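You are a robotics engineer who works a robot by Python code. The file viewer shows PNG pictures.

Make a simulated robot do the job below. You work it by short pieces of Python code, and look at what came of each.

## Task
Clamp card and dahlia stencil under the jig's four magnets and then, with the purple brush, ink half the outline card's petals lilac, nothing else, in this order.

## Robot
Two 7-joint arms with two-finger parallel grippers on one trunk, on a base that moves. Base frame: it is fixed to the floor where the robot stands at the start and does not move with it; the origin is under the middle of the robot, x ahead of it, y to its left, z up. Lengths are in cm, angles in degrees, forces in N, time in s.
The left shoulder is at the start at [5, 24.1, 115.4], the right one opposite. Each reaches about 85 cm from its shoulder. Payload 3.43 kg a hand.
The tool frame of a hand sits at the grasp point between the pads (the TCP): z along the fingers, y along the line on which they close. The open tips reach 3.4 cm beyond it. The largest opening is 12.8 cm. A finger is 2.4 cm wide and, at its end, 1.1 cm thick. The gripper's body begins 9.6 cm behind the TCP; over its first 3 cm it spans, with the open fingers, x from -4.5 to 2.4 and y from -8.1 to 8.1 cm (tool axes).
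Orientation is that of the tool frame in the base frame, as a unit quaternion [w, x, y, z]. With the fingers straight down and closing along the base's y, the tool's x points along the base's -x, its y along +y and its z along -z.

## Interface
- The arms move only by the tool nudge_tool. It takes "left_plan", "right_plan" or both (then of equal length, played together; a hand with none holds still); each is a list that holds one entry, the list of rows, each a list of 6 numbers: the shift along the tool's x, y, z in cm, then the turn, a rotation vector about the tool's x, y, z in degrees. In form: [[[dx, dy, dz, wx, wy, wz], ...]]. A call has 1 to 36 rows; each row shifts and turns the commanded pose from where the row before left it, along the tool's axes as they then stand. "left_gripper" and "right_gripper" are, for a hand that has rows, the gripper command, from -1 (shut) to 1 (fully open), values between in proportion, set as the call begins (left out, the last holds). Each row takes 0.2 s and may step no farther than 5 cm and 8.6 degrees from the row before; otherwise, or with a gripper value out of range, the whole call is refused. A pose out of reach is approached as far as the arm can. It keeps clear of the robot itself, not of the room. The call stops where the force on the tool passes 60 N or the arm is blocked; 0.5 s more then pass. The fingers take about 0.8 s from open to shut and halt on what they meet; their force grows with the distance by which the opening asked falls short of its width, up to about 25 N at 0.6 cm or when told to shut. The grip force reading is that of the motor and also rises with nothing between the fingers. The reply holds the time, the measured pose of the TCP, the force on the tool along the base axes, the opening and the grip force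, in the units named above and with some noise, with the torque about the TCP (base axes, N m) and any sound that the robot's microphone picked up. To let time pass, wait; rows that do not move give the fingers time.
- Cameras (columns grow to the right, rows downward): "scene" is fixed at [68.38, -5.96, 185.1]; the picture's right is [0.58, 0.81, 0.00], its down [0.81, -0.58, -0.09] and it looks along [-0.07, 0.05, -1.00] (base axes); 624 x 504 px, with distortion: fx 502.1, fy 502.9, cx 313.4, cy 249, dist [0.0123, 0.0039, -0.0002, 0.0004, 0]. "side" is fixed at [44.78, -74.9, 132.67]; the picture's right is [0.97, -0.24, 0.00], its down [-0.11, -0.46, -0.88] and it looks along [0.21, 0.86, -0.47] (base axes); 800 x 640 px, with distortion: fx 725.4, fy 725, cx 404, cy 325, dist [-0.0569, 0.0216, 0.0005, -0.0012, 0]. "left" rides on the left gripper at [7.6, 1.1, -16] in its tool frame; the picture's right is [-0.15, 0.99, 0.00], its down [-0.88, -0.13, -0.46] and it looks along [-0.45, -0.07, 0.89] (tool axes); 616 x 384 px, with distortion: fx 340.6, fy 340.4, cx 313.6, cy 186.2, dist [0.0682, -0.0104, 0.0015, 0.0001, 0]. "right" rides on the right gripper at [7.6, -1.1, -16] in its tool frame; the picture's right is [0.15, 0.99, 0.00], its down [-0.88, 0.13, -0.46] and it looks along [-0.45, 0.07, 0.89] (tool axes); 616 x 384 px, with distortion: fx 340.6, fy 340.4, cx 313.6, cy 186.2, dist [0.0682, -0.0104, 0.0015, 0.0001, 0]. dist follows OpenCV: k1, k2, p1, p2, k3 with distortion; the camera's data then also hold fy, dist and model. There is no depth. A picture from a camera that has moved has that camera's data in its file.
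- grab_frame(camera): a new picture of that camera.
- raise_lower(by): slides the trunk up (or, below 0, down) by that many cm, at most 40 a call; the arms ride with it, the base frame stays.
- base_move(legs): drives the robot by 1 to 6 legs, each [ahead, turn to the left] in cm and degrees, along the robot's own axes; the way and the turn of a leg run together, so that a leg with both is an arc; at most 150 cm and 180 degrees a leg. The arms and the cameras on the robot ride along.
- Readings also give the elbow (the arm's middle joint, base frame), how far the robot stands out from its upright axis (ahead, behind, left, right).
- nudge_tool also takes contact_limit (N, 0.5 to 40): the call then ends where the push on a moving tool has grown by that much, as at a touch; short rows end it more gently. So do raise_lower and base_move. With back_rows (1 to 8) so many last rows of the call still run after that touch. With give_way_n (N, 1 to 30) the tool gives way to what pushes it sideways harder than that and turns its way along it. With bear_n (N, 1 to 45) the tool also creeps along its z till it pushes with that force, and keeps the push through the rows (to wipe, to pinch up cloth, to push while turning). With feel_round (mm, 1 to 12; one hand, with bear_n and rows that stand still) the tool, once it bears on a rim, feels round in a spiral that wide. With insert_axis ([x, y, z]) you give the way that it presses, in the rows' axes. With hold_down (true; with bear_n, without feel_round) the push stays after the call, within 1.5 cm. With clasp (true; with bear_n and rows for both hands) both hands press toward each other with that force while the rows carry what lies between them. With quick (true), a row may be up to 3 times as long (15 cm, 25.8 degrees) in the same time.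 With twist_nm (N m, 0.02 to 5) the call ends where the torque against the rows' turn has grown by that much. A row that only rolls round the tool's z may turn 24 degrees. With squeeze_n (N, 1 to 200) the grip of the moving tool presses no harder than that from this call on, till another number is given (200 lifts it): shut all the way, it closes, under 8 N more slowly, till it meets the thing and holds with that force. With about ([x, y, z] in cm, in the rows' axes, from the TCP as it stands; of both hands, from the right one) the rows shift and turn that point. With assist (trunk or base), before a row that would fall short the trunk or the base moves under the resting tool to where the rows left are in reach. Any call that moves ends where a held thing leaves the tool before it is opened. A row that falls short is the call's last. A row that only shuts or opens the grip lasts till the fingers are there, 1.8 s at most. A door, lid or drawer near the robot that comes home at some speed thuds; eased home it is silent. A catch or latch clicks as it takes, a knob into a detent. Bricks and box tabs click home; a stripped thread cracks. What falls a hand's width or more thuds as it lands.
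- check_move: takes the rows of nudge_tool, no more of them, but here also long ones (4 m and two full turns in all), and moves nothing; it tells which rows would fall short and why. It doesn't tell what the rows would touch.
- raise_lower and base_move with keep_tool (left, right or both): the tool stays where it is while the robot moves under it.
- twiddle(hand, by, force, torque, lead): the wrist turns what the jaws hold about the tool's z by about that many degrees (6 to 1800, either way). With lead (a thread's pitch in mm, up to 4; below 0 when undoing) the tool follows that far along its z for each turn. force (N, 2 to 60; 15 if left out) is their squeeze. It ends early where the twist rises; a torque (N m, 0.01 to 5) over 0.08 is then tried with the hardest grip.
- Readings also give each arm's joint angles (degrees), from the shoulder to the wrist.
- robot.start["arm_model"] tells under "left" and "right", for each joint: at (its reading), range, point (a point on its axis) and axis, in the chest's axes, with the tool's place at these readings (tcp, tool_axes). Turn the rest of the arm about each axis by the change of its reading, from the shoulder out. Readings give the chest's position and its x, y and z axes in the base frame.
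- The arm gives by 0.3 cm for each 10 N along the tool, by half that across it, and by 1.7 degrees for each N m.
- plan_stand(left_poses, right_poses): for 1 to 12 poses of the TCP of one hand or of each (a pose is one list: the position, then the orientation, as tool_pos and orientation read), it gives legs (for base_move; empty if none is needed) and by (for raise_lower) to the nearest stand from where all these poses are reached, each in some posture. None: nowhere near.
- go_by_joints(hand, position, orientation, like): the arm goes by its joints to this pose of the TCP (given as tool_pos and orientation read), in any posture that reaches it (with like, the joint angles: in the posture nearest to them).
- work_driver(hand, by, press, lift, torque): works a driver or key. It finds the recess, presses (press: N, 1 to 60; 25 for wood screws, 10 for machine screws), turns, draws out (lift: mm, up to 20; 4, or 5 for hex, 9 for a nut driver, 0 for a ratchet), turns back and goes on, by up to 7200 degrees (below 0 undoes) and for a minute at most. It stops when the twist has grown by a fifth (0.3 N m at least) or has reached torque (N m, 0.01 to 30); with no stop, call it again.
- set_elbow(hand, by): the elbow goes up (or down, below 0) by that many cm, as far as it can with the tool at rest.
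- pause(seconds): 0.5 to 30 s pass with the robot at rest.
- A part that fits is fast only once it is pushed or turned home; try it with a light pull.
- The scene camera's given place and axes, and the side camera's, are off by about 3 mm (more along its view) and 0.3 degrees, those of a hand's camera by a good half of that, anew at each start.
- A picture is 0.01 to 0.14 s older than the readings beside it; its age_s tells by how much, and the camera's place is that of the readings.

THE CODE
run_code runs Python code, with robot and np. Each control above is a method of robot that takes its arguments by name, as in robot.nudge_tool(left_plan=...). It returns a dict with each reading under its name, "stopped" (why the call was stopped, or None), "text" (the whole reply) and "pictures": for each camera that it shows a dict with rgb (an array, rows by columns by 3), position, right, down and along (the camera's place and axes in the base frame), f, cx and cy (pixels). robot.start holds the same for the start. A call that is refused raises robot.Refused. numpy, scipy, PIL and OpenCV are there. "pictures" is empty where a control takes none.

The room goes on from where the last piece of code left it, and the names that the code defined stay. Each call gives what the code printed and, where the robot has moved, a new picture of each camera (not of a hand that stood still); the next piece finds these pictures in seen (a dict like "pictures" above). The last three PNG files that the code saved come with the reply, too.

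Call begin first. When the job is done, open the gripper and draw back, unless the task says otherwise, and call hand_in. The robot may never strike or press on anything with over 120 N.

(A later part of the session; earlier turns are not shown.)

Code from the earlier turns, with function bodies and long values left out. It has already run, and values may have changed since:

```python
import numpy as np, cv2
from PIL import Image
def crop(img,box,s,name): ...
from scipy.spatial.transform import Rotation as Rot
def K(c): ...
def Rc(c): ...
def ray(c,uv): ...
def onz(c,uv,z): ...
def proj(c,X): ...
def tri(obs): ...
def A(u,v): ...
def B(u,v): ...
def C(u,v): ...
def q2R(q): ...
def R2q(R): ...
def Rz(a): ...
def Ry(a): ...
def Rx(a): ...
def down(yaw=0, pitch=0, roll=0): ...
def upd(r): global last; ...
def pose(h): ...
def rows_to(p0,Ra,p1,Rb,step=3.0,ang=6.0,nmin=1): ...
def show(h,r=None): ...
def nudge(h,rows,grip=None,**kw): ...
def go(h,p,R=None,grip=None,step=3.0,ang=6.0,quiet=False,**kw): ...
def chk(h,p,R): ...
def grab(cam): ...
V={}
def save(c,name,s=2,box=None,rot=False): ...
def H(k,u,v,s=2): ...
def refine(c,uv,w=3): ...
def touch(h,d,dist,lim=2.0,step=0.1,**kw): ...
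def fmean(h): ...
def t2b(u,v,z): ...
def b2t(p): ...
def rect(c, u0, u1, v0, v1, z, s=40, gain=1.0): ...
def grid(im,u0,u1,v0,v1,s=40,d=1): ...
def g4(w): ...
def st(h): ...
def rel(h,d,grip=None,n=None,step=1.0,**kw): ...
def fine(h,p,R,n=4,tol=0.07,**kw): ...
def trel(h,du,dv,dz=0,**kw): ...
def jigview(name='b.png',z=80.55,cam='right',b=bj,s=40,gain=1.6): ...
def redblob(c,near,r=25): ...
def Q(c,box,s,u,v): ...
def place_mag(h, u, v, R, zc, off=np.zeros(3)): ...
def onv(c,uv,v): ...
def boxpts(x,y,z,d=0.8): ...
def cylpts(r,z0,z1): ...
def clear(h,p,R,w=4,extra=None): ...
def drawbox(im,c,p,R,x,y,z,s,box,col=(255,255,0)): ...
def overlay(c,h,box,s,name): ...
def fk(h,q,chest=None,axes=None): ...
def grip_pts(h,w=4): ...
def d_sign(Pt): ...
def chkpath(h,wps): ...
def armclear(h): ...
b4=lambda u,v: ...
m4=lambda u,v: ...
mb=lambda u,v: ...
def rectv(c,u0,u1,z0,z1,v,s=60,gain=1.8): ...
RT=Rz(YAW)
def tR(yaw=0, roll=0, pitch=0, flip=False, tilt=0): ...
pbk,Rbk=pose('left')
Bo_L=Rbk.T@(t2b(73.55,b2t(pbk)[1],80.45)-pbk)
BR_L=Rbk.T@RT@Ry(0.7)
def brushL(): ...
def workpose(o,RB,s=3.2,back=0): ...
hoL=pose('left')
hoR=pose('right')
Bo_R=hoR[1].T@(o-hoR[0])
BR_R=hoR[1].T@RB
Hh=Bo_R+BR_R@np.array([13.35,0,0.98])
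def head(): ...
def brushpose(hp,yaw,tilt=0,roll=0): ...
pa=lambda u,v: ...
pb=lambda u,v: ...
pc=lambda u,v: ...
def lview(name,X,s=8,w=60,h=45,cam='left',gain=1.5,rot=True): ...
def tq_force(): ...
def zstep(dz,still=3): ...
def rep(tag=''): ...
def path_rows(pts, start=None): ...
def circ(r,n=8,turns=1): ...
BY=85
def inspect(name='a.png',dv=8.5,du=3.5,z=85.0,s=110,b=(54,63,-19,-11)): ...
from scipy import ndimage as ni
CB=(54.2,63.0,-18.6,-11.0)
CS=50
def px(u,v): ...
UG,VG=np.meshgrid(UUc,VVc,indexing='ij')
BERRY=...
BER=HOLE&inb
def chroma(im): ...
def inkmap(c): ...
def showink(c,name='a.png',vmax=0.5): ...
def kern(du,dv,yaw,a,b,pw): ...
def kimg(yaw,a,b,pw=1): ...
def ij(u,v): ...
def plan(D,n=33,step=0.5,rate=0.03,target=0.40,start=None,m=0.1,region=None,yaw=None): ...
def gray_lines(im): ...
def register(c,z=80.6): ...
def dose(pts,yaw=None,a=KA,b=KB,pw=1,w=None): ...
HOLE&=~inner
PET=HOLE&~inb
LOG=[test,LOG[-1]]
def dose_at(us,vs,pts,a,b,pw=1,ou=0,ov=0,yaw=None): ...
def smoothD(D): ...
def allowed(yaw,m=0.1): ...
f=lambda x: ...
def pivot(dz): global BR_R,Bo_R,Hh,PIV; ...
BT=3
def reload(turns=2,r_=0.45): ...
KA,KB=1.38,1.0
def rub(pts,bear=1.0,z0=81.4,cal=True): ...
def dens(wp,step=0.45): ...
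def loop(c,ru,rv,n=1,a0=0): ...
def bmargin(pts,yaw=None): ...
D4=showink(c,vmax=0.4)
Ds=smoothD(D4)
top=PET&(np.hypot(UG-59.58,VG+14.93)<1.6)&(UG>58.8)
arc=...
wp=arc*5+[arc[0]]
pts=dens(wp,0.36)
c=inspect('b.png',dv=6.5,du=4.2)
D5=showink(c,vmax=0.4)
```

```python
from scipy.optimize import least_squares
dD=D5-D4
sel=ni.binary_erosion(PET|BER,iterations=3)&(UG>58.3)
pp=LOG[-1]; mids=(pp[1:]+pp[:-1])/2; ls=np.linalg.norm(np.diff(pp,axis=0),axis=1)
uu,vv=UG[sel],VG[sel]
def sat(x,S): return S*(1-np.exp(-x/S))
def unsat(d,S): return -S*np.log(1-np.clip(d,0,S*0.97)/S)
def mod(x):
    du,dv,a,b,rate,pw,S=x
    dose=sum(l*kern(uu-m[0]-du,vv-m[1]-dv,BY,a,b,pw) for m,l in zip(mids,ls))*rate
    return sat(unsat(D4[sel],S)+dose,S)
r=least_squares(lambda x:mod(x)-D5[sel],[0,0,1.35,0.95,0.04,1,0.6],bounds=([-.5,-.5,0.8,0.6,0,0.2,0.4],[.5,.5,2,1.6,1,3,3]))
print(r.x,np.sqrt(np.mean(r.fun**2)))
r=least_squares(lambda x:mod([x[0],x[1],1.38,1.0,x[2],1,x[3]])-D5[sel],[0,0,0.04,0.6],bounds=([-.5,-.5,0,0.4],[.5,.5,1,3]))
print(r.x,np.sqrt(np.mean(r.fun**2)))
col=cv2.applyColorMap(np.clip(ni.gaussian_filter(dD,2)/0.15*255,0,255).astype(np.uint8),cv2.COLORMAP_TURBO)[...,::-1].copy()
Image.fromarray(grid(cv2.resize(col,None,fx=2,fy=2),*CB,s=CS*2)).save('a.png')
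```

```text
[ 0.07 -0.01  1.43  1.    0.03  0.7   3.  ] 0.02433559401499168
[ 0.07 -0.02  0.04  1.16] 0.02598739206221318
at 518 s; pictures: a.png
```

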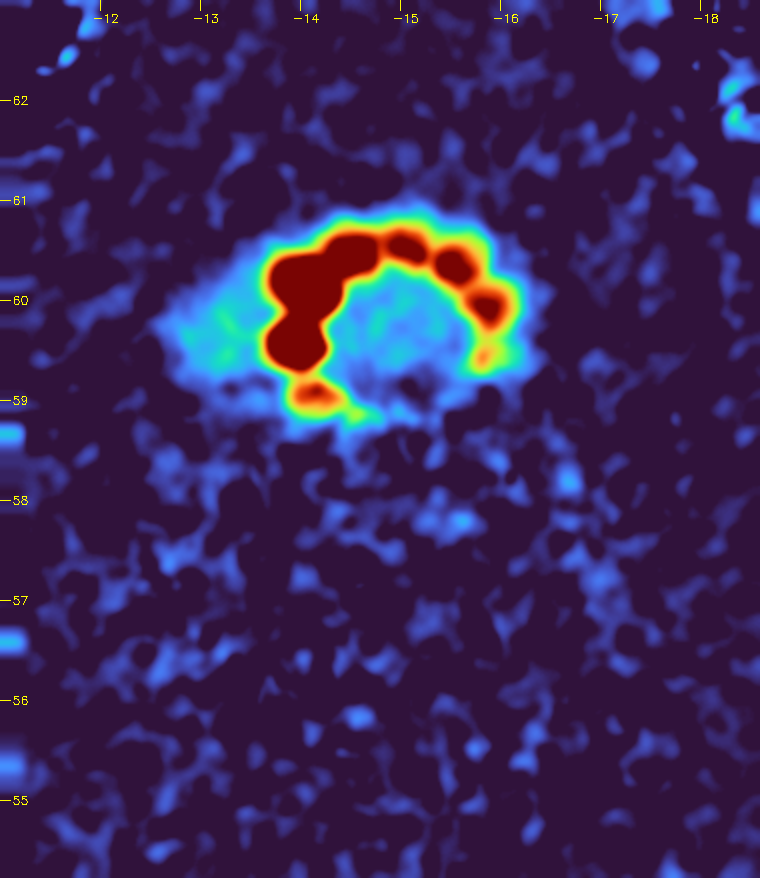

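```python
KA,KB=1.42,1.0
for yw in (85,60,45,38):
    print('yaw',yw)
    vs=np.arange(-15.5,-14.85,0.1)
    print('     ',vs.round(1))
    for u in (60.0,60.1,60.2,60.3,60.4,60.5):
        print(u,bmargin([(u,v) for v in vs],yw).round(2))
p,R=brushpose(t2b(60.2,-15.25,80.6),45,BT); print(b2t(p),R[:,2])
for x in (-1.2,1.2):
    for y in (-1.7,1.7): print(b2t(p+R@np.array([x,y,3.4])))
chkpath('right',[brushpose(t2b(60.2,-15.25,85),45,BT),(p,R)])
```

```text
yaw 85
      [-15.5 -15.4 -15.3 -15.2 -15.1 -15.  -14.9]
60.0 [-0.09 -0.02  0.06  0.15  0.12  0.06  0.  ]
60.1 [-0.17 -0.08  0.    0.09  0.04 -0.02 -0.09]
60.2 [-0.23 -0.14 -0.05  0.04 -0.03 -0.11 -0.17]
60.3 [-0.29 -0.19 -0.1  -0.03 -0.11 -0.18 -0.26]
60.4 [-0.33 -0.23 -0.13 -0.09 -0.17 -0.26 -0.33]
60.5 [-0.35 -0.25 -0.15 -0.13 -0.23 -0.32 -0.4 ]
yaw 60
      [-15.5 -15.4 -15.3 -15.2 -15.1 -15.  -14.9]
60.0 [ 0.08  0.16  0.14  0.06 -0.02 -0.1  -0.16]
60.1 [ 0.02  0.1   0.09  0.   -0.08 -0.16 -0.24]
60.2 [-0.05  0.04  0.04 -0.05 -0.14 -0.22 -0.31]
60.3 [-0.1  -0.01  0.   -0.09 -0.18 -0.27 -0.36]
60.4 [-0.16 -0.06 -0.02 -0.12 -0.22 -0.31 -0.4 ]
60.5 [-0.2  -0.1  -0.04 -0.14 -0.24 -0.34 -0.44]
yaw 45
      [-15.5 -15.4 -15.3 -15.2 -15.1 -15.  -14.9]
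60.0 [ 0.14  0.23  0.17  0.08 -0.01 -0.1  -0.18]
60.1 [ 0.09  0.18  0.13  0.04 -0.06 -0.15 -0.24]
60.2 [ 0.04  0.13  0.1   0.   -0.1  -0.19 -0.28]
60.3 [-0.01  0.09  0.08 -0.02 -0.13 -0.23 -0.32]
60.4 [-0.05  0.05  0.07 -0.04 -0.14 -0.25 -0.35]
60.5 [-0.09  0.01  0.07 -0.04 -0.15 -0.25 -0.36]
yaw 38
      [-15.5 -15.4 -15.3 -15.2 -15.1 -15.  -14.9]
60.0 [ 0.16  0.25  0.21  0.11  0.02 -0.07 -0.16]
60.1 [ 0.11  0.2   0.17  0.08 -0.02 -0.12 -0.21]
60.2 [ 0.07  0.16  0.15  0.05 -0.05 -0.15 -0.25]
60.3 [ 0.03  0.12  0.13  0.03 -0.08 -0.18 -0.28]
60.4 [-0.01  0.09  0.12  0.02 -0.09 -0.2  -0.3 ]
60.5 [-0.04  0.06  0.12  0.01 -0.09 -0.2  -0.31]
[ 53.05 -22.52  84.85] [-0.02 -0.02 -1.  ]
[ 50.92 -22.23  81.49]
[ 53.33 -24.63  81.47]
[ 52.61 -20.53  81.42]
[ 55.03 -22.93  81.41]
at 518 s; pictures: scene, side
```

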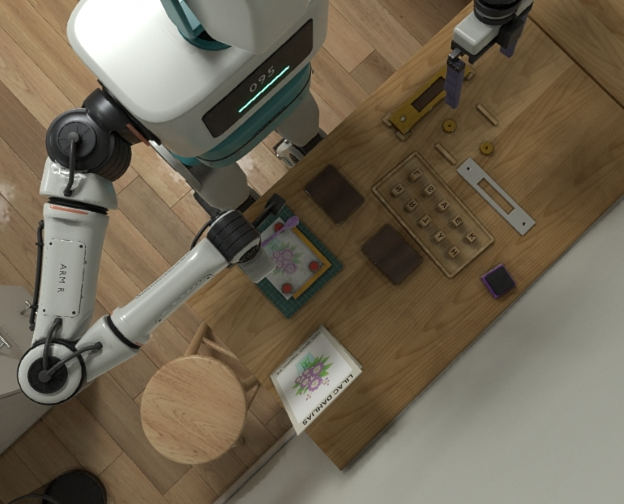

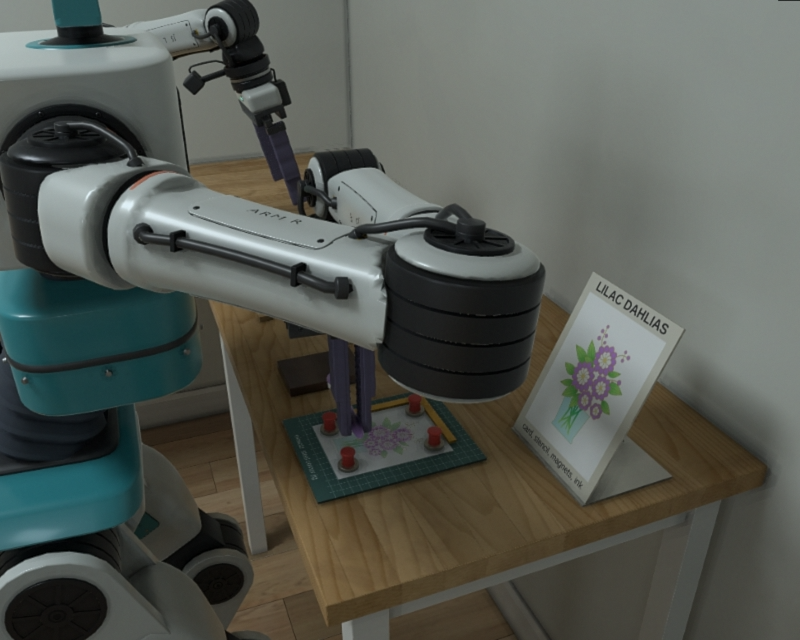

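```python
print(chkpath('right',[brushpose(t2b(60.2,-15.25,85),45,BT),brushpose(t2b(60.2,-15.25,80.6),45,BT)]))
BY=45
go('right',*brushpose(t2b(60.0,-15.38,85),BY,BT),step=2); armclear('right')
t_=np.linspace(0,2*np.pi*4,4*6+1)
pts=np.c_[60.08-0.2*np.cos(t_),-15.37+0.03*np.sin(t_)]
print(bmargin(pts+[0.07,0]).min(),np.linalg.norm(np.diff(pts,axis=0),axis=1).sum())
rub(pts)
BY=85
c=inspect('b.png',dv=6.5,du=4.2); D6=showink(c,vmax=0.4)
```

```text
('every row is in reach', 4)
right pos [ 55.45 -15.36  89.11] z-axis [-0.016, -0.021, -1.0] yaw -127.3 F [0.0, -0.6, -1.0] w 1.01 gf 24.3 stop None t 520.0
  elbow [ 45.06 -51.28 114.52] wrist [ 53.3  -22.29 112.7 ] forearm-sign 26.3 joints [85.3, 65.2, -92.8, 143.0, -96.0, 88.6, 33.2] hand (35.5, 18.0, 5.7)
0.09426373496838696 3.2531182655817927
right pos [ 55.14 -15.23  85.67] z-axis [-0.018, -0.022, -1.0] yaw -127.0 F [-0.4, 0.5, 0.4] w 1.01 gf 24.9 stop None t 523.2
  table coords [ 52.56 -22.57  85.67]
touch head [ 59.89 -15.16  80.66] Fmean [-0.49, 0.23, 1.41] Ftq 1.76 w 1.01 
rub head [ 59.92 -15.36  80.58] Fmean [0.02, 0.14, 1.18] Ftq 1.82 w 1.01 
end error [0.04 0.01] lowest tip z 81.34
right pos [ 55.38 -15.46  88.  ] z-axis [-0.024, -0.019, -1.0] yaw -127.0 F [0.6, -0.3, -1.0] w 1.01 gf 24.4 stop None t 534.3
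right pos [ 55.3  -15.32  89.44] z-axis [-0.024, -0.019, -1.0] yaw -127.0 F [0.5, -0.2, -0.6] w 1.01 gf 24.5 stop None t 535.0
shift [-0.4  -0.01] petal ink pct 5/25/50/75/95 [0.13 0.19 0.25 0.31 0.38] berries [0.01, 0.0, 0.0, 0.01, 0.01, 0.01, 0.01, 0.0, -0.01]
at 537 s; pictures: scene, side, b.png, a.png
```

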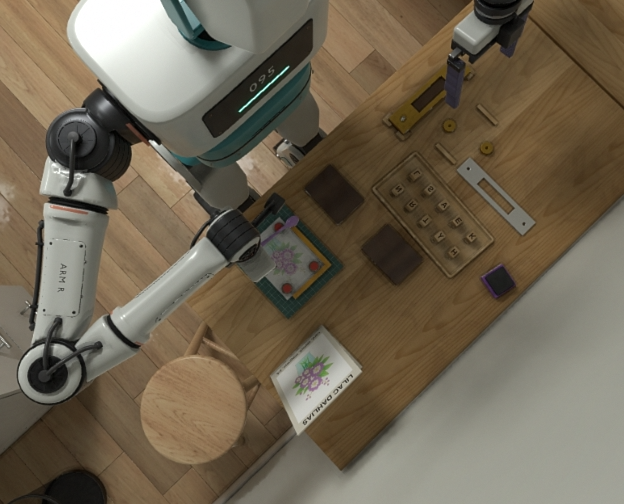

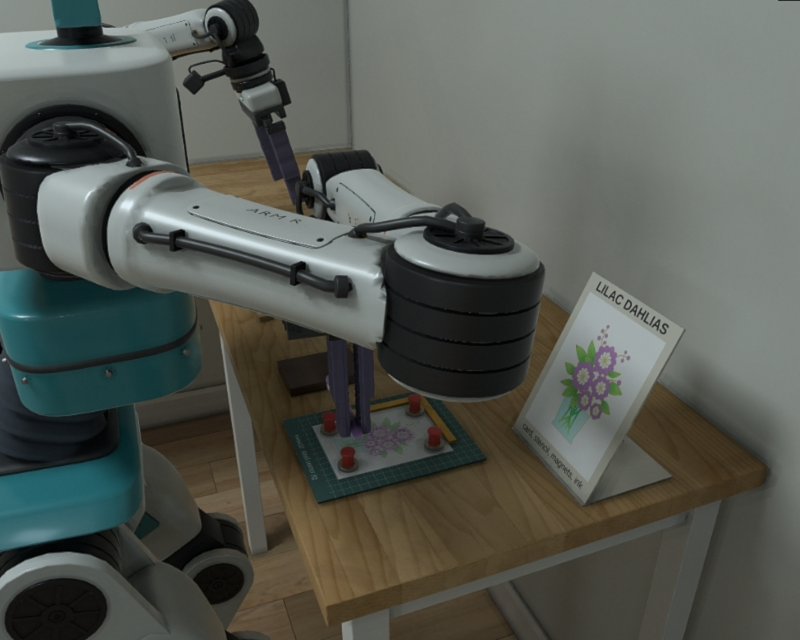

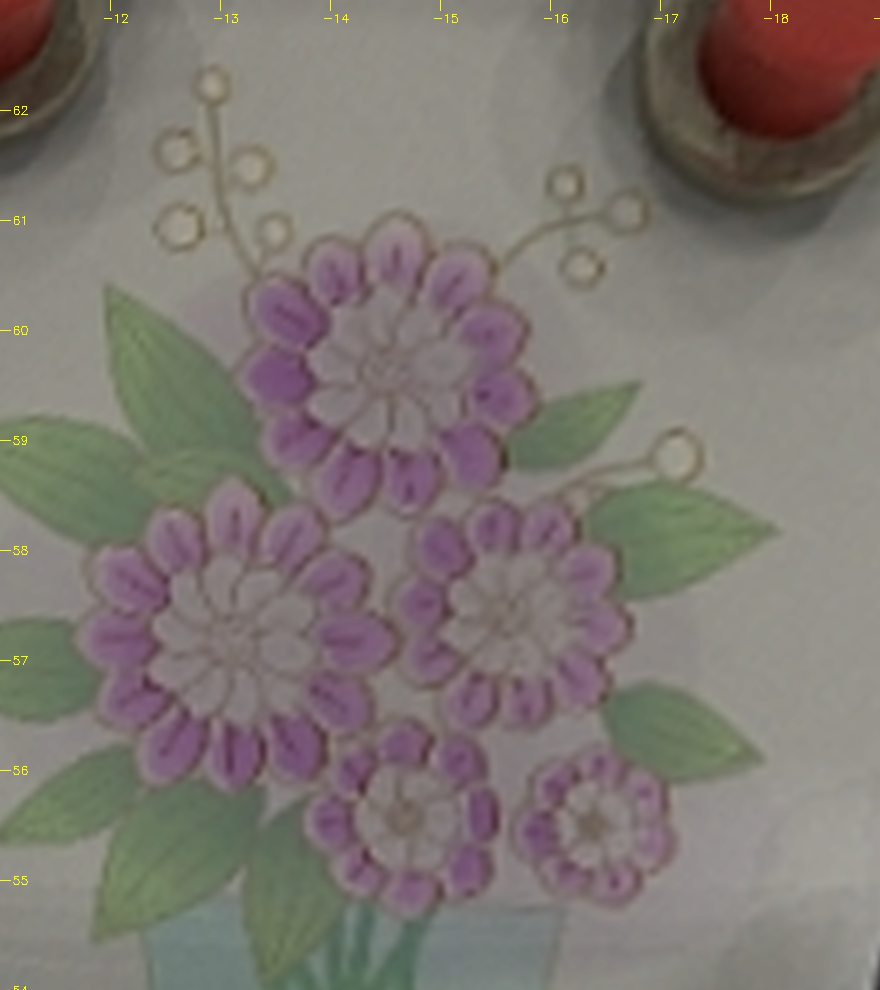

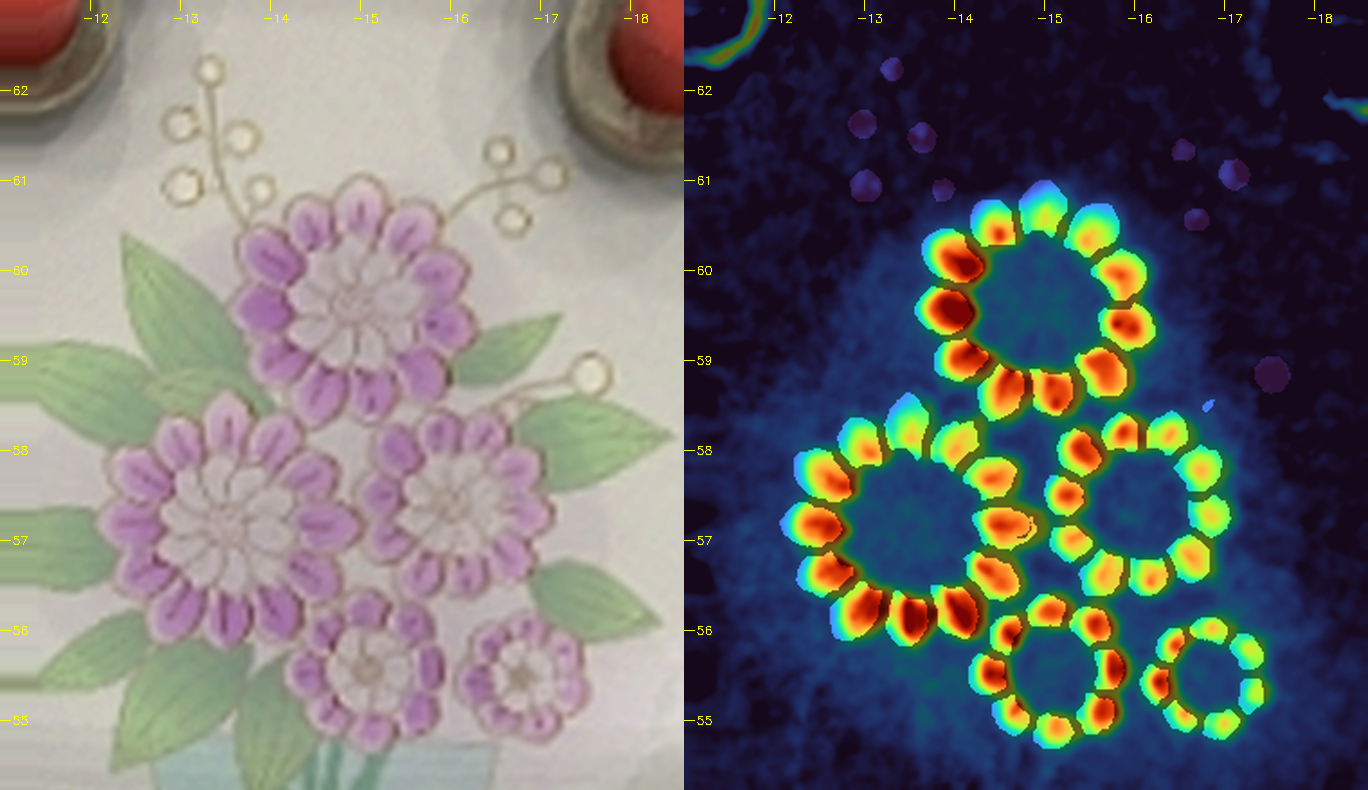

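```python
BY=42
go('right',*brushpose(t2b(60.1,-15.38,85),BY,BT),step=2,quiet=True)
p,R=brushpose(t2b(60.05,-15.36,80.6),BY,BT)
print('finger-magnet',min(np.linalg.norm(b2t(p+R@np.array([x,y,3.4]))[:2]-[51.85,-18.15]) for x in (-1.2,0,1.2) for y in (-1.7,1.7)))
t_=np.linspace(0,2*np.pi*5,5*6+1)
pts=np.c_[60.3-0.2*np.cos(t_),-15.34+0.025*np.sin(t_)-0.02*np.cos(t_)]
print(bmargin(pts+[0.07,0]).min(),np.linalg.norm(np.diff(pts,axis=0),axis=1).sum())
rub(pts)
BY=85
c=inspect('b.png',dv=6.5,du=4.2); D7=showink(c,vmax=0.4)
```

```text
finger-magnet 2.1152034259389247
0.08806413267183981 4.0656319916745725
right pos [ 55.07 -14.92  85.58] z-axis [-0.02, -0.018, -1.0] yaw -129.9 F [-0.6, -0.8, 0.4] w 1.01 gf 24.8 stop None t 542.1
  table coords [ 52.54 -22.26  85.58]
touch head [ 60.1  -15.27  80.65] Fmean [0.15, -0.71, 2.04] Ftq 1.45 w 1.01 
rub head [ 59.99 -15.39  80.57] Fmean [0.3, -0.29, 0.88] Ftq 1.07 w 1.01 
end error [-0.11 -0.03] lowest tip z 81.40
right pos [ 55.01 -15.05  87.88] z-axis [-0.028, -0.02, -0.999] yaw -130.1 F [-0.7, 0.1, -0.1] w 1.01 gf 24.2 stop None t 553.5
right pos [ 55.1  -15.15  89.51] z-axis [-0.028, -0.02, -0.999] yaw -130.2 F [0.5, 1.0, -0.1] w 1.01 gf 24.8 stop None t 554.2
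shift [-0.22  0.  ] petal ink pct 5/25/50/75/95 [0.14 0.2  0.26 0.31 0.37] berries [0.01, -0.0, 0.01, 0.0, 0.01, 0.01, 0.0, 0.0, 0.0]
at 556 s; pictures: scene, right, side, b.png, a.png
```

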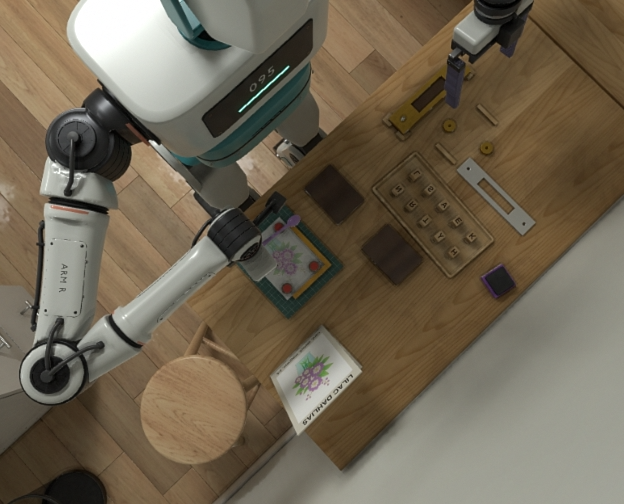

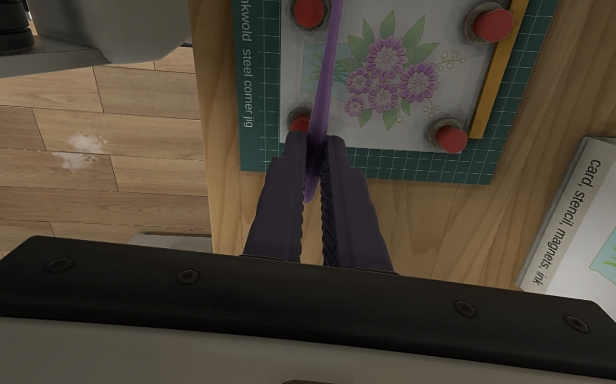

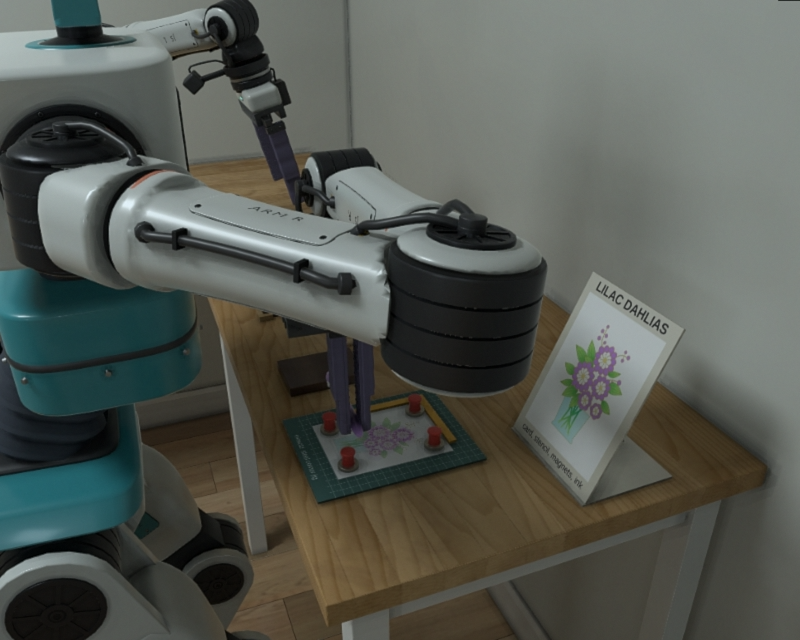

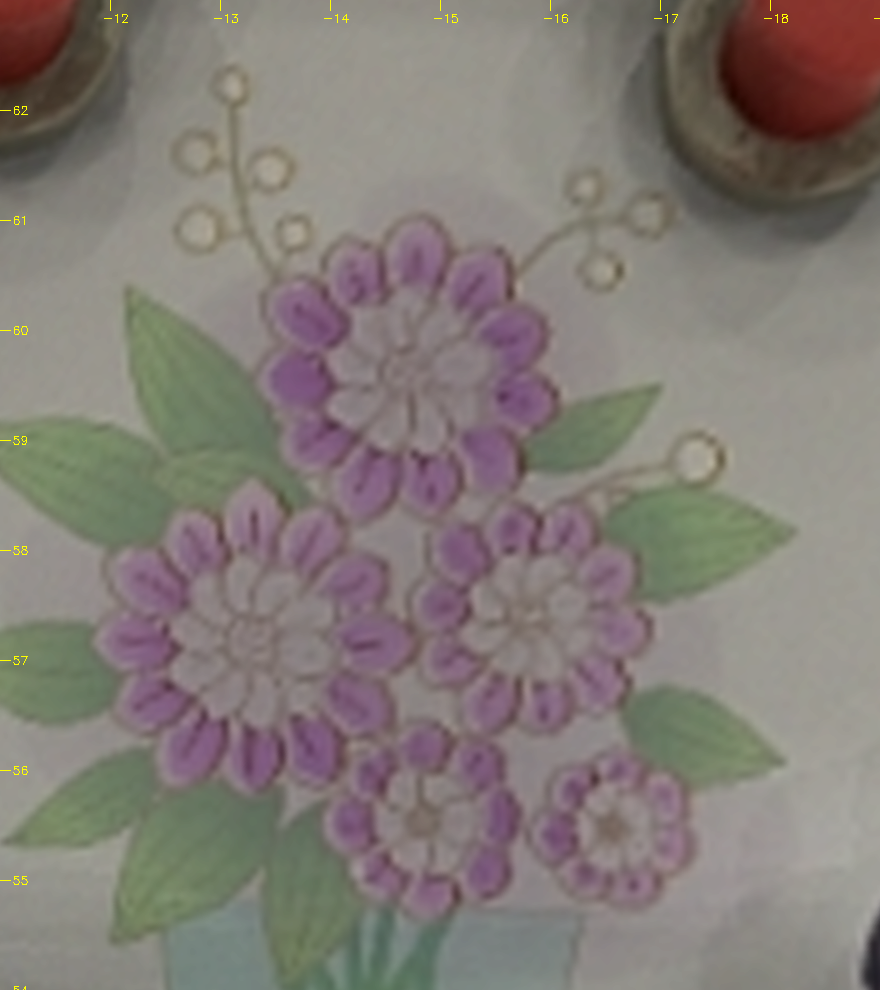

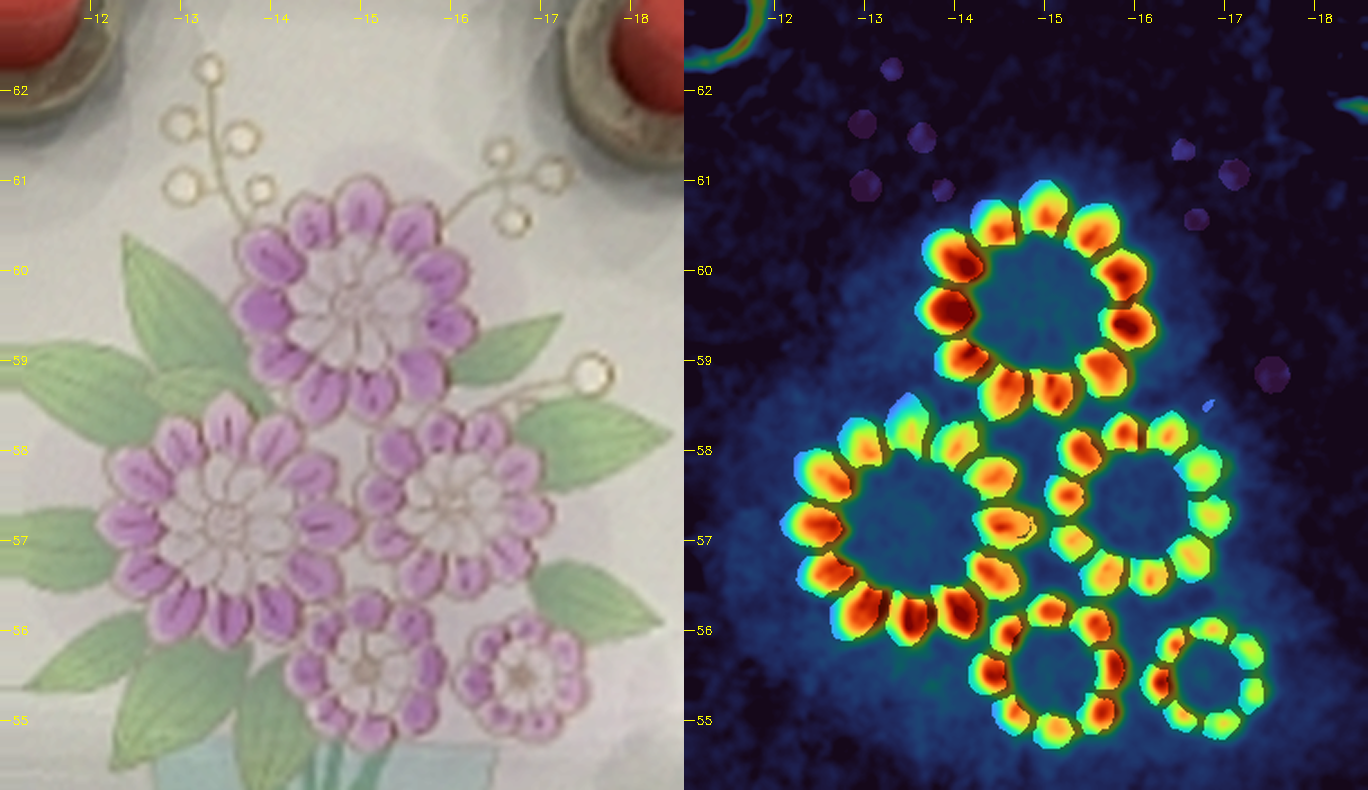

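```python
wp=loop((58.2,-13.15),0.2,0.3,3)+[(57.75,-14.2),(57.2,-15.4),(57.0,-16.4)]+loop((57.05,-16.85),0.25,0.25,2,np.pi/2)+[(56.3,-17.2)]+loop((55.35,-17.5),0.35,0.22,2)+[(55.0,-17.2)]
pts=dens(wp,0.42)
print(len(pts),bmargin(pts+[0.07,0]).min(),np.linalg.norm(np.diff(pts,axis=0),axis=1).sum())
# finger clearance to the near-right magnet and the sign
for q in [(55.0,-17.5),(55.0,-17.2),(58.4,-13.1)]:
    p,R=brushpose(t2b(q[0],q[1],80.6),BY,BT); print(b2t(p), min(np.linalg.norm(b2t(p+R@np.array([x,y,3.4]))[:2]-[51.85,-18.15]) for x in (-1.2,0,1.2) for y in (-1.7,1.7)))
rub(pts)
c=inspect('b.png',dv=6.5,du=4.2); D8=showink(c,vmax=0.4)
```

```text
43 0.38117066362049834 15.765229447060271
[ 54.2  -27.67  84.85] 8.30438489968349
[ 54.2  -27.37  84.85] 8.005598423526552
[ 57.6  -23.27  84.85] 5.6631356453447825
right pos [ 60.22 -15.3   85.64] z-axis [-0.01, -0.031, -0.999] yaw -86.7 F [0.2, -0.6, 0.4] w 1.01 gf 24.5 stop None t 559.8
  table coords [ 57.59 -23.33  85.64]
touch head [ 58.32 -13.06  80.62] Fmean [0.05, -0.27, 1.35] Ftq 1.49 w 1.01 
rub head [ 54.88 -17.52  80.28] Fmean [-0.18, 0.34, 0.79] Ftq 0.78 w 1.01 
rub head [ 54.98 -17.32  80.2 ] Fmean [-0.19, -0.28, 1.19] Ftq 1.29 w 1.01 
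end error [-0.02 -0.12] lowest tip z 80.98
right pos [ 57.25 -19.85  87.62] z-axis [-0.01, -0.031, -0.999] yaw -86.8 F [-0.3, -0.6, 0.2] w 1.01 gf 25.0 stop None t 575.5
pivot now 12.4 deg
right pos [ 57.32 -19.82  88.84] z-axis [-0.01, -0.031, -0.999] yaw -86.8 F [-0.9, 0.1, 0.2] w 1.01 gf 24.7 stop None t 576.3
shift [-0.24 -0.09] petal ink pct 5/25/50/75/95 [0.15 0.22 0.28 0.33 0.38] berries [0.01, 0.0, 0.0, 0.0, 0.01, 0.01, -0.0, 0.0, -0.0]
at 578 s; pictures: scene, side, b.png, a.png
```

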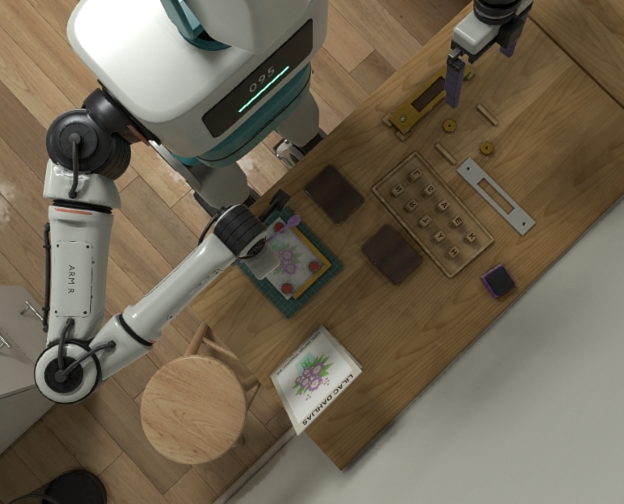

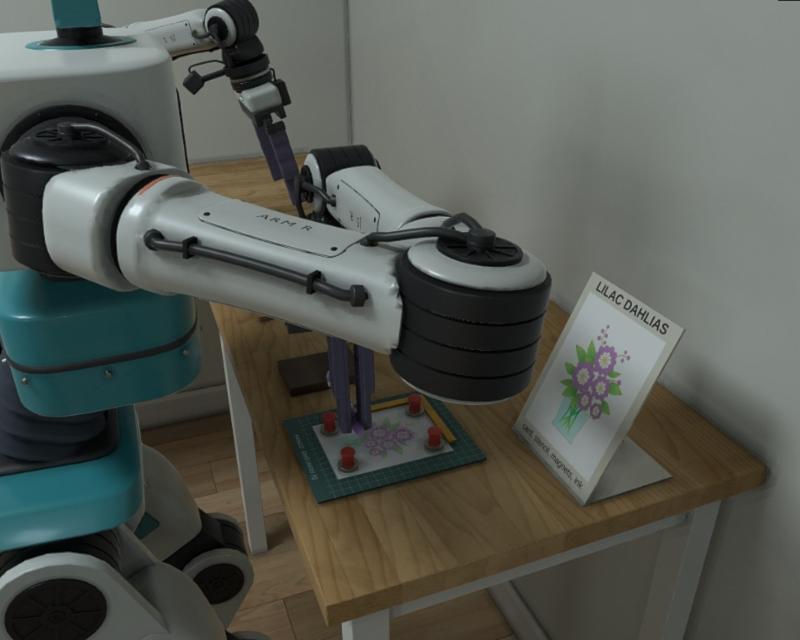

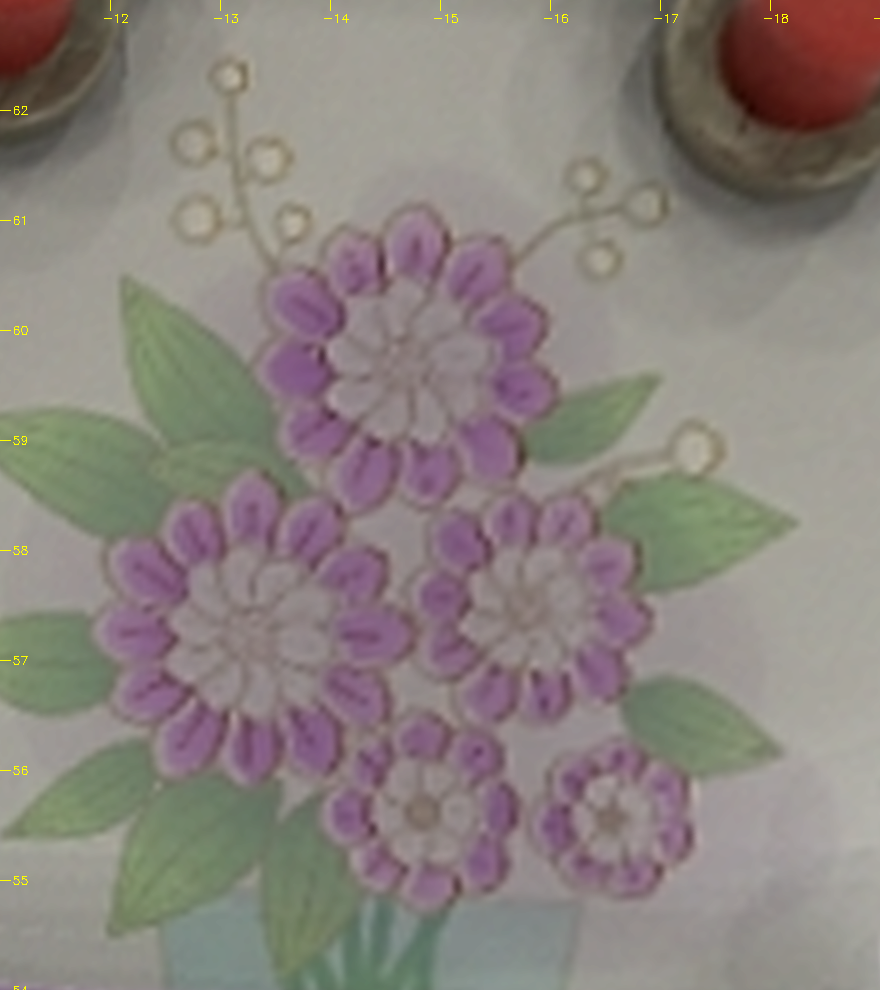

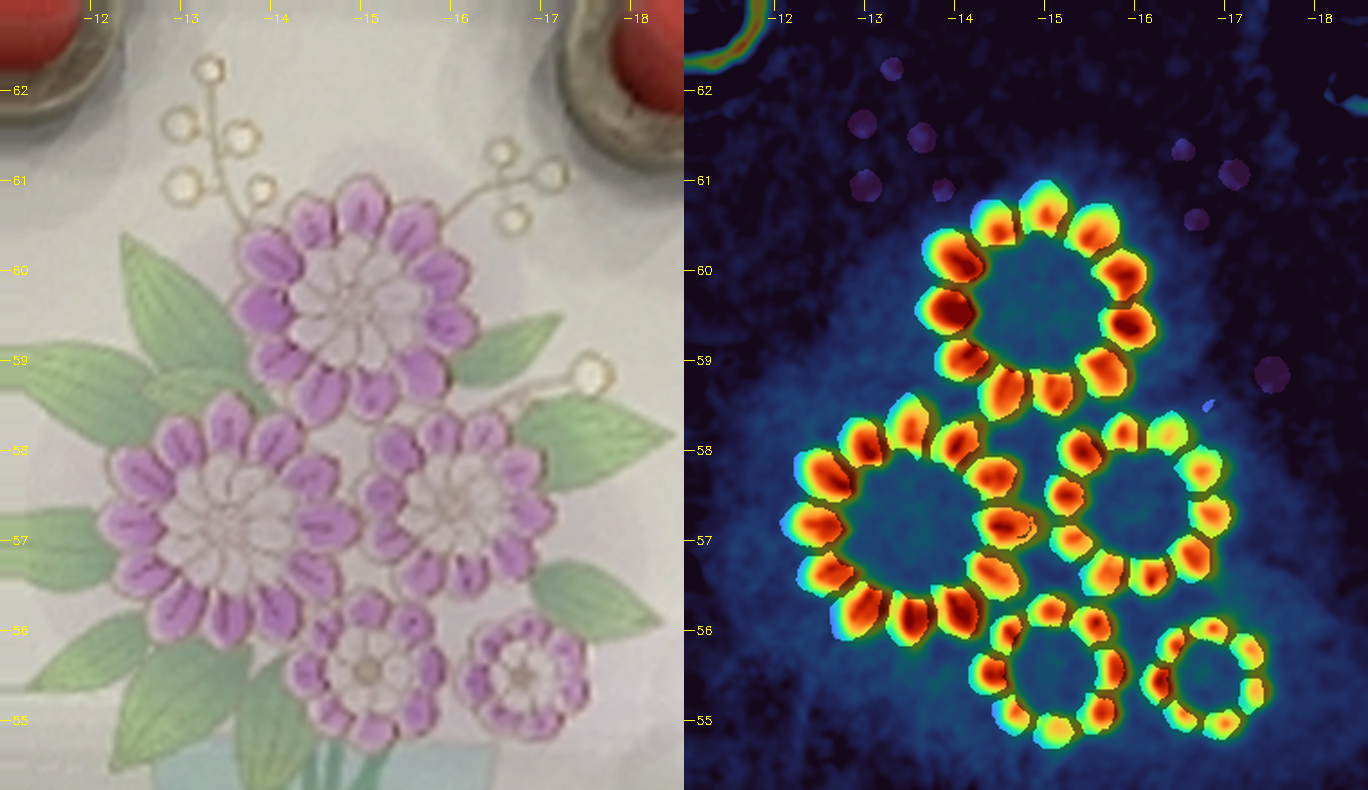

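```python
cs=grab('side'); save(cs,'a.png',5,(530,290,670,470))
cr=grab('right'); b=(48,66,-22,-7)
Image.fromarray(grid(rect(cr,*b,80.6,s=55,gain=1.4),*b,s=55)).save('b.png')
print(list(V.keys()))
```

```text
['jig1', 'card1', 'card2', 'st1', 'br1', 'br2', 'card3', 'g1', 'g2', 'g3', 'g4', 'g5', 'g6', 'g7', 'p1', 'cardin', 'st2', 's1', 's2', 's3', 's5', 's6', 's7', 'stin', 'm1a', 'm1b', 'm1c', 'm2a', 'm2b', 'm2c', 'm3a', 'm3b', 'm3c', 'm3d', 'm3e', 'm3f', 'sg1', 'br3', 'br4', 'm4a', 'm4b', 'm4c', 'm4d', 'm4e', 'm4f', 'm4g', 'clamped', 'bp1', 'bp2', 'bp3', 'bp4', 'h1', 'h2', 'h3', 'h4', 'pad0', 'pad1', 'pad2', 'pad3', 'j0', 'j1', 'j2', 'i1', 'i2', 'i3', 'i4']
at 578 s; pictures: a.png, b.png
```

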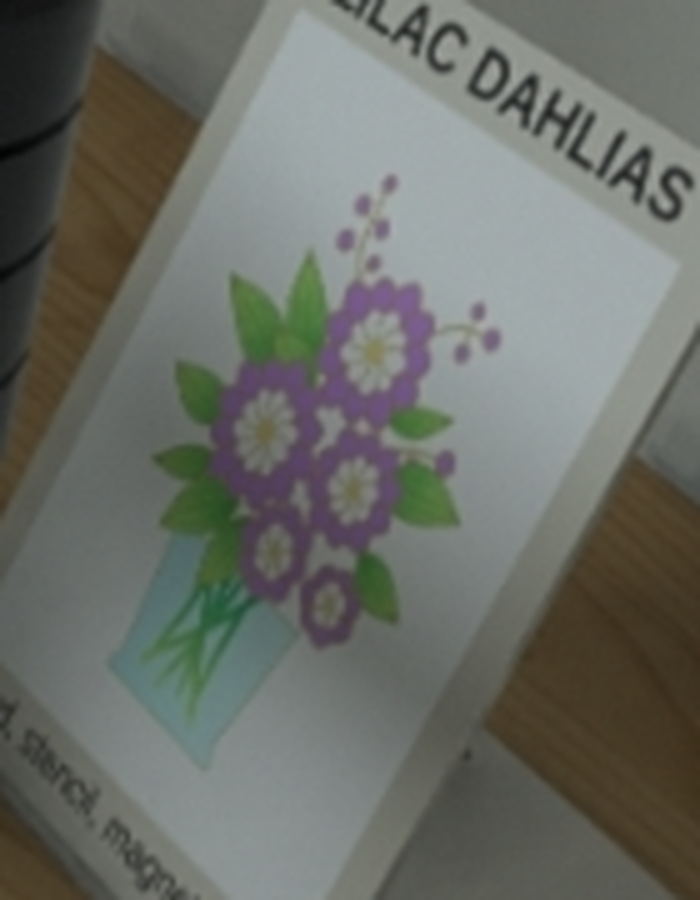

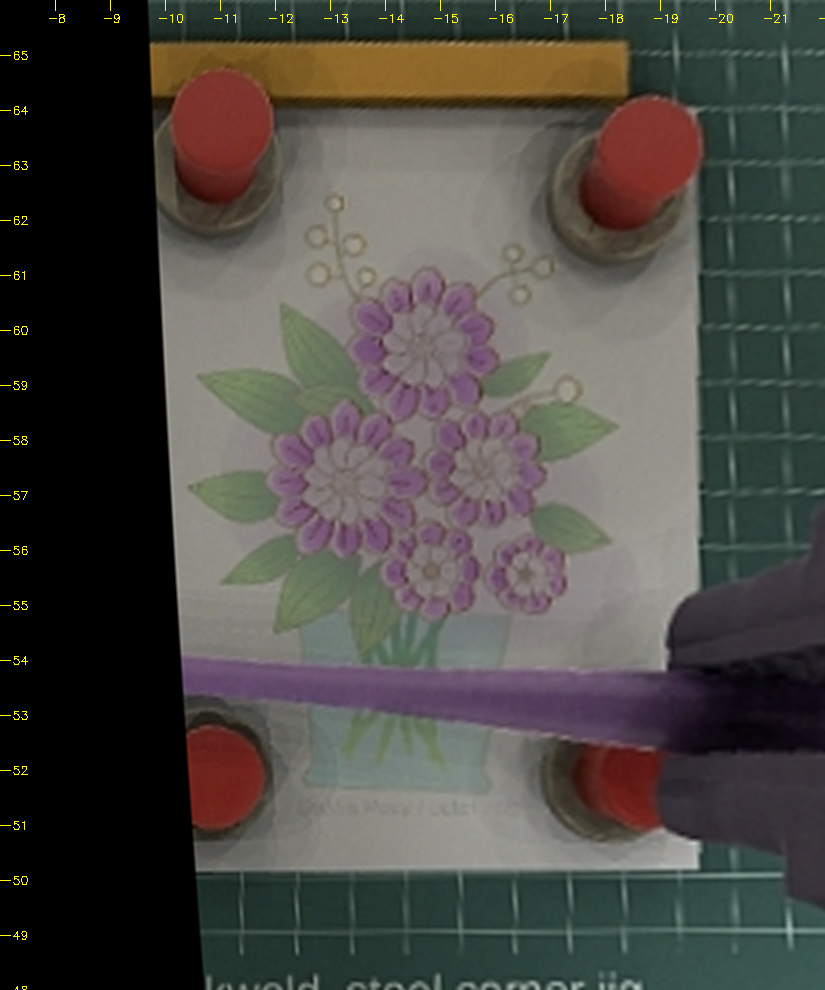

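```python
print('hoL',b2t(hoL[0]),hoL[1]); print('hoR',b2t(hoR[0]),hoR[1])
print('Bo_L',Bo_L,BR_L); print('Bo_R',Bo_R,BR_R)
Bo_ho=hoL[0]+hoL[1]@Bo_L; BR_ho=hoL[1]@BR_L
print('brush at handover',b2t(Bo_ho),RT.T@BR_ho)
Rr=BR_ho@BR_R.T; pr=Bo_ho-Rr@Bo_R
print('right new',b2t(pr),RT.T@Rr, np.degrees(Rot.from_matrix(hoR[1].T@Rr).as_rotvec()))
print('pick',b2t(pbk),RT.T@Rbk, 'brush at pick',b2t(pbk+Rbk@Bo_L),RT.T@Rbk@BR_L)
for k in ['h1','h2','h3','h4','bp1','bp2','bp3','bp4']:
    v=V[k]; print(k,type(v),list(v.keys())[:6])
```

```text
hoL [ 72.72   3.11 104.1 ] [[-0.71  0.01  0.71]
 [-0.71 -0.   -0.71]
 [-0.   -1.    0.  ]]
hoR [ 68.93  -2.63 104.  ] [[ 1.    0.01  0.08]
 [-0.08  0.    1.  ]
 [ 0.01 -1.    0.  ]]
Bo_L [ 6.95 -0.01 -1.46] [[-0.79  0.   -0.61]
 [ 0.    1.    0.  ]
 [ 0.61  0.   -0.79]]
Bo_R [-3.01 -0.09  2.77] [[ 1.   -0.    0.01]
 [ 0.    1.    0.01]
 [-0.01 -0.01  1.  ]]
brush at handover [ 66.31   0.06 104.07] [[ 1.    0.01  0.01]
 [-0.01 -0.    1.  ]
 [ 0.01 -1.   -0.  ]]
right new [ 69.33  -2.69 104.  ] [[ 1.    0.01 -0.  ]
 [ 0.    0.    1.  ]
 [ 0.01 -1.    0.  ]] [ -0.   -12.38  -0.  ]
pick [ 79.98 -11.65  83.47] [[-0.8  0.   0.6]
 [ 0.   1.   0. ]
 [-0.6  0.  -0.8]] brush at pick [ 73.55 -11.65  80.45] [[ 1.    0.    0.01]
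 [ 0.    1.   -0.  ]
 [-0.01 -0.    1.  ]]
h1 <class 'dict'> ['position', 'right', 'down', 'along', 'f', 'cx']
h2 <class 'dict'> ['position', 'right', 'down', 'along', 'f', 'cx']
h3 <class 'dict'> ['position', 'right', 'down', 'along', 'f', 'cx']
h4 <class 'dict'> ['position', 'right', 'down', 'along', 'f', 'cx']
bp1 <class 'dict'> ['position', 'right', 'down', 'along', 'f', 'cx']
bp2 <class 'dict'> ['position', 'right', 'down', 'along', 'f', 'cx']
bp3 <class 'dict'> ['position', 'right', 'down', 'along', 'f', 'cx']
bp4 <class 'dict'> ['position', 'right', 'down', 'along', 'f', 'cx']
at 578 s; pictures: none, as the robot has not moved
```

```python
hoR2=(pr,Rr)
w1=brushpose(t2b(56,-8,93),BY,BT); w2=brushpose(t2b(70,-4,97),40,2); w3=brushpose(t2b(80,-2,100),0,2)
print(chkpath('right',[w1,w2,w3,hoR2]))
from scipy.spatial.transform import Slerp
for a,b in ((w1,w2),(w2,w3),(w3,hoR2)):
    S=Slerp([0,1],Rot.from_matrix([a[1],b[1]]))
    print([clear('right',a[0]+(b[0]-a[0])*t,S(t).as_matrix(),1.0) for t in (0.25,0.5,0.75,1)])
go('right',*w1,step=2.5,quiet=True); go('right',*w2,step=3,quiet=True); go('right',*w3,step=3); armclear('right')
```

```text
('every row is in reach', 12)
[(32.5, 18.8, 14.7), (30.7, 17.8, 15.7), (28.3, 17.0, 16.6), (25.2, 16.5, 17.6)]
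[(22.3, 16.1, 18.4), (19.8, 16.2, 19.1), (17.6, 16.6, 19.9), (15.7, 17.3, 20.6)]
[(16.1, 15.2, 20.3), (16.4, 12.2, 20.5), (16.8, 9.1, 21.2), (17.1, 3.8, 17.4)]
right pos [ 69.49   7.45 104.11] z-axis [-0.046, -0.001, -0.999] yaw -172.3 F [-0.3, 0.2, 0.2] w 1.01 gf 24.4 stop None t 583.1
  elbow [ 59.9  -29.86 123.  ] wrist [ 70.94  -2.17 127.68] forearm-sign 24.8 joints [103.9, 14.7, -86.3, 85.3, -74.5, 98.7, 72.7] hand (15.7, 17.3, 20.7)
at 583 s; pictures: scene, right, side
```

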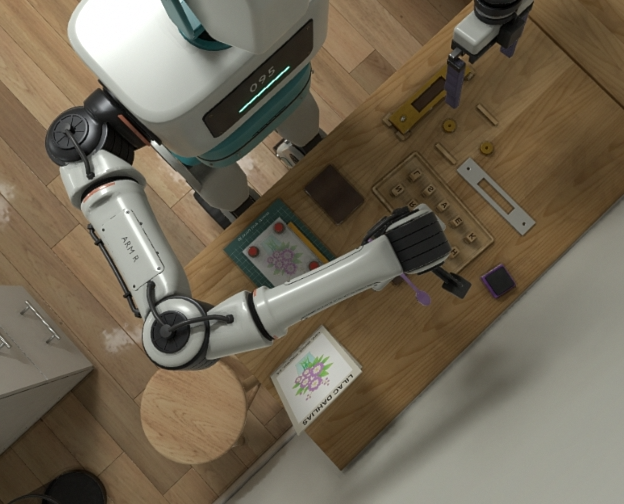

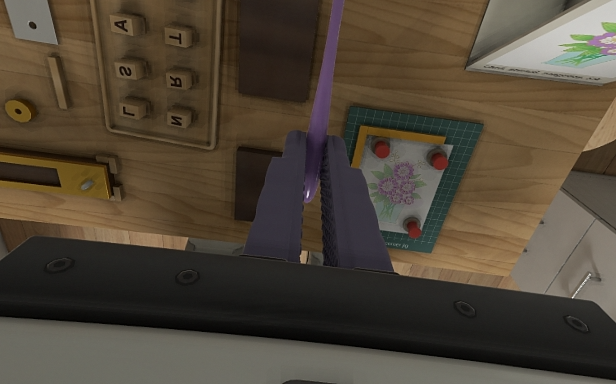

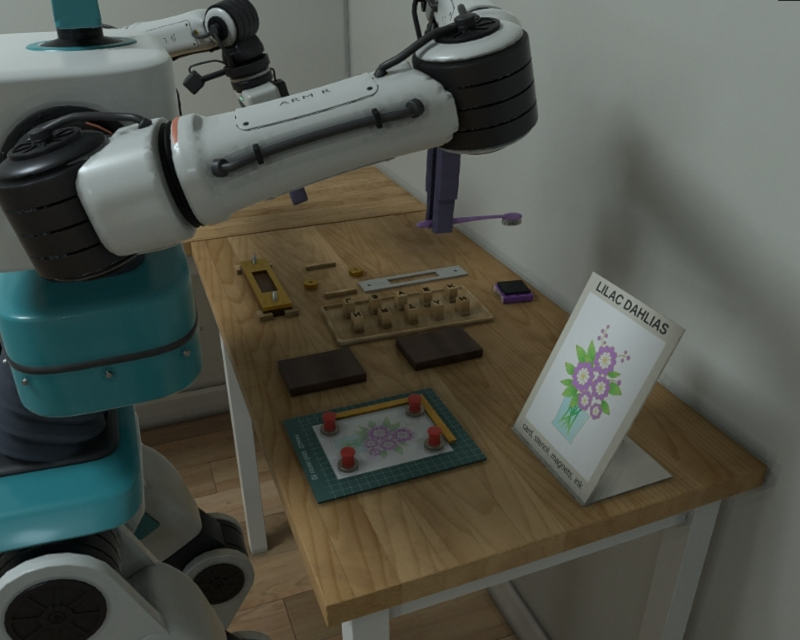

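```python
S=Slerp([0,1],Rot.from_matrix([w3[1],hoR2[1]]))
go('right',w3[0]+(hoR2[0]-w3[0])*0.7+[0,0,1],S(0.7).as_matrix(),step=2,ang=5); armclear('right')
go('right',*hoR2,step=1.5,ang=3,contact_limit=8); armclear('right')
fine('right',*hoR2,n=2)
```

```text
right pos [ 69.05   6.97 104.89] z-axis [-0.142, 0.884, -0.445] yaw -172.0 F [-0.2, -0.1, -0.6] w 1.01 gf 25.0 stop None t 586.1
  elbow [ 51.14 -46.02 108.41] wrist [ 69.84 -23.59 115.4 ] forearm-sign 15.1 joints [68.4, 48.9, -62.5, 107.2, -58.6, 54.5, 44.1] hand (16.7, 10.9, 21.9)
right pos [ 69.16   6.67 104.11] z-axis [-0.138, 0.99, 0.003] yaw -65.5 F [0.1, -0.7, -0.2] w 1.01 gf 24.9 stop None t 588.4
  elbow [ 46.58 -45.27  99.8 ] wrist [ 69.49 -26.38 104.03] forearm-sign 8.4 joints [42.2, 46.4, -47.7, 103.8, -38.4, 48.0, 12.9] hand (17.0, 3.9, 17.5)
right pos [ 69.12   6.71 103.99] z-axis [-0.14, 0.99, 0.004] yaw -62.8 F [-0.5, -0.5, -0.3] w 1.01 gf 24.5 stop None t 589.4
  table coords [ 69.39  -2.73 103.99]
at 589 s; pictures: scene, right, side
```

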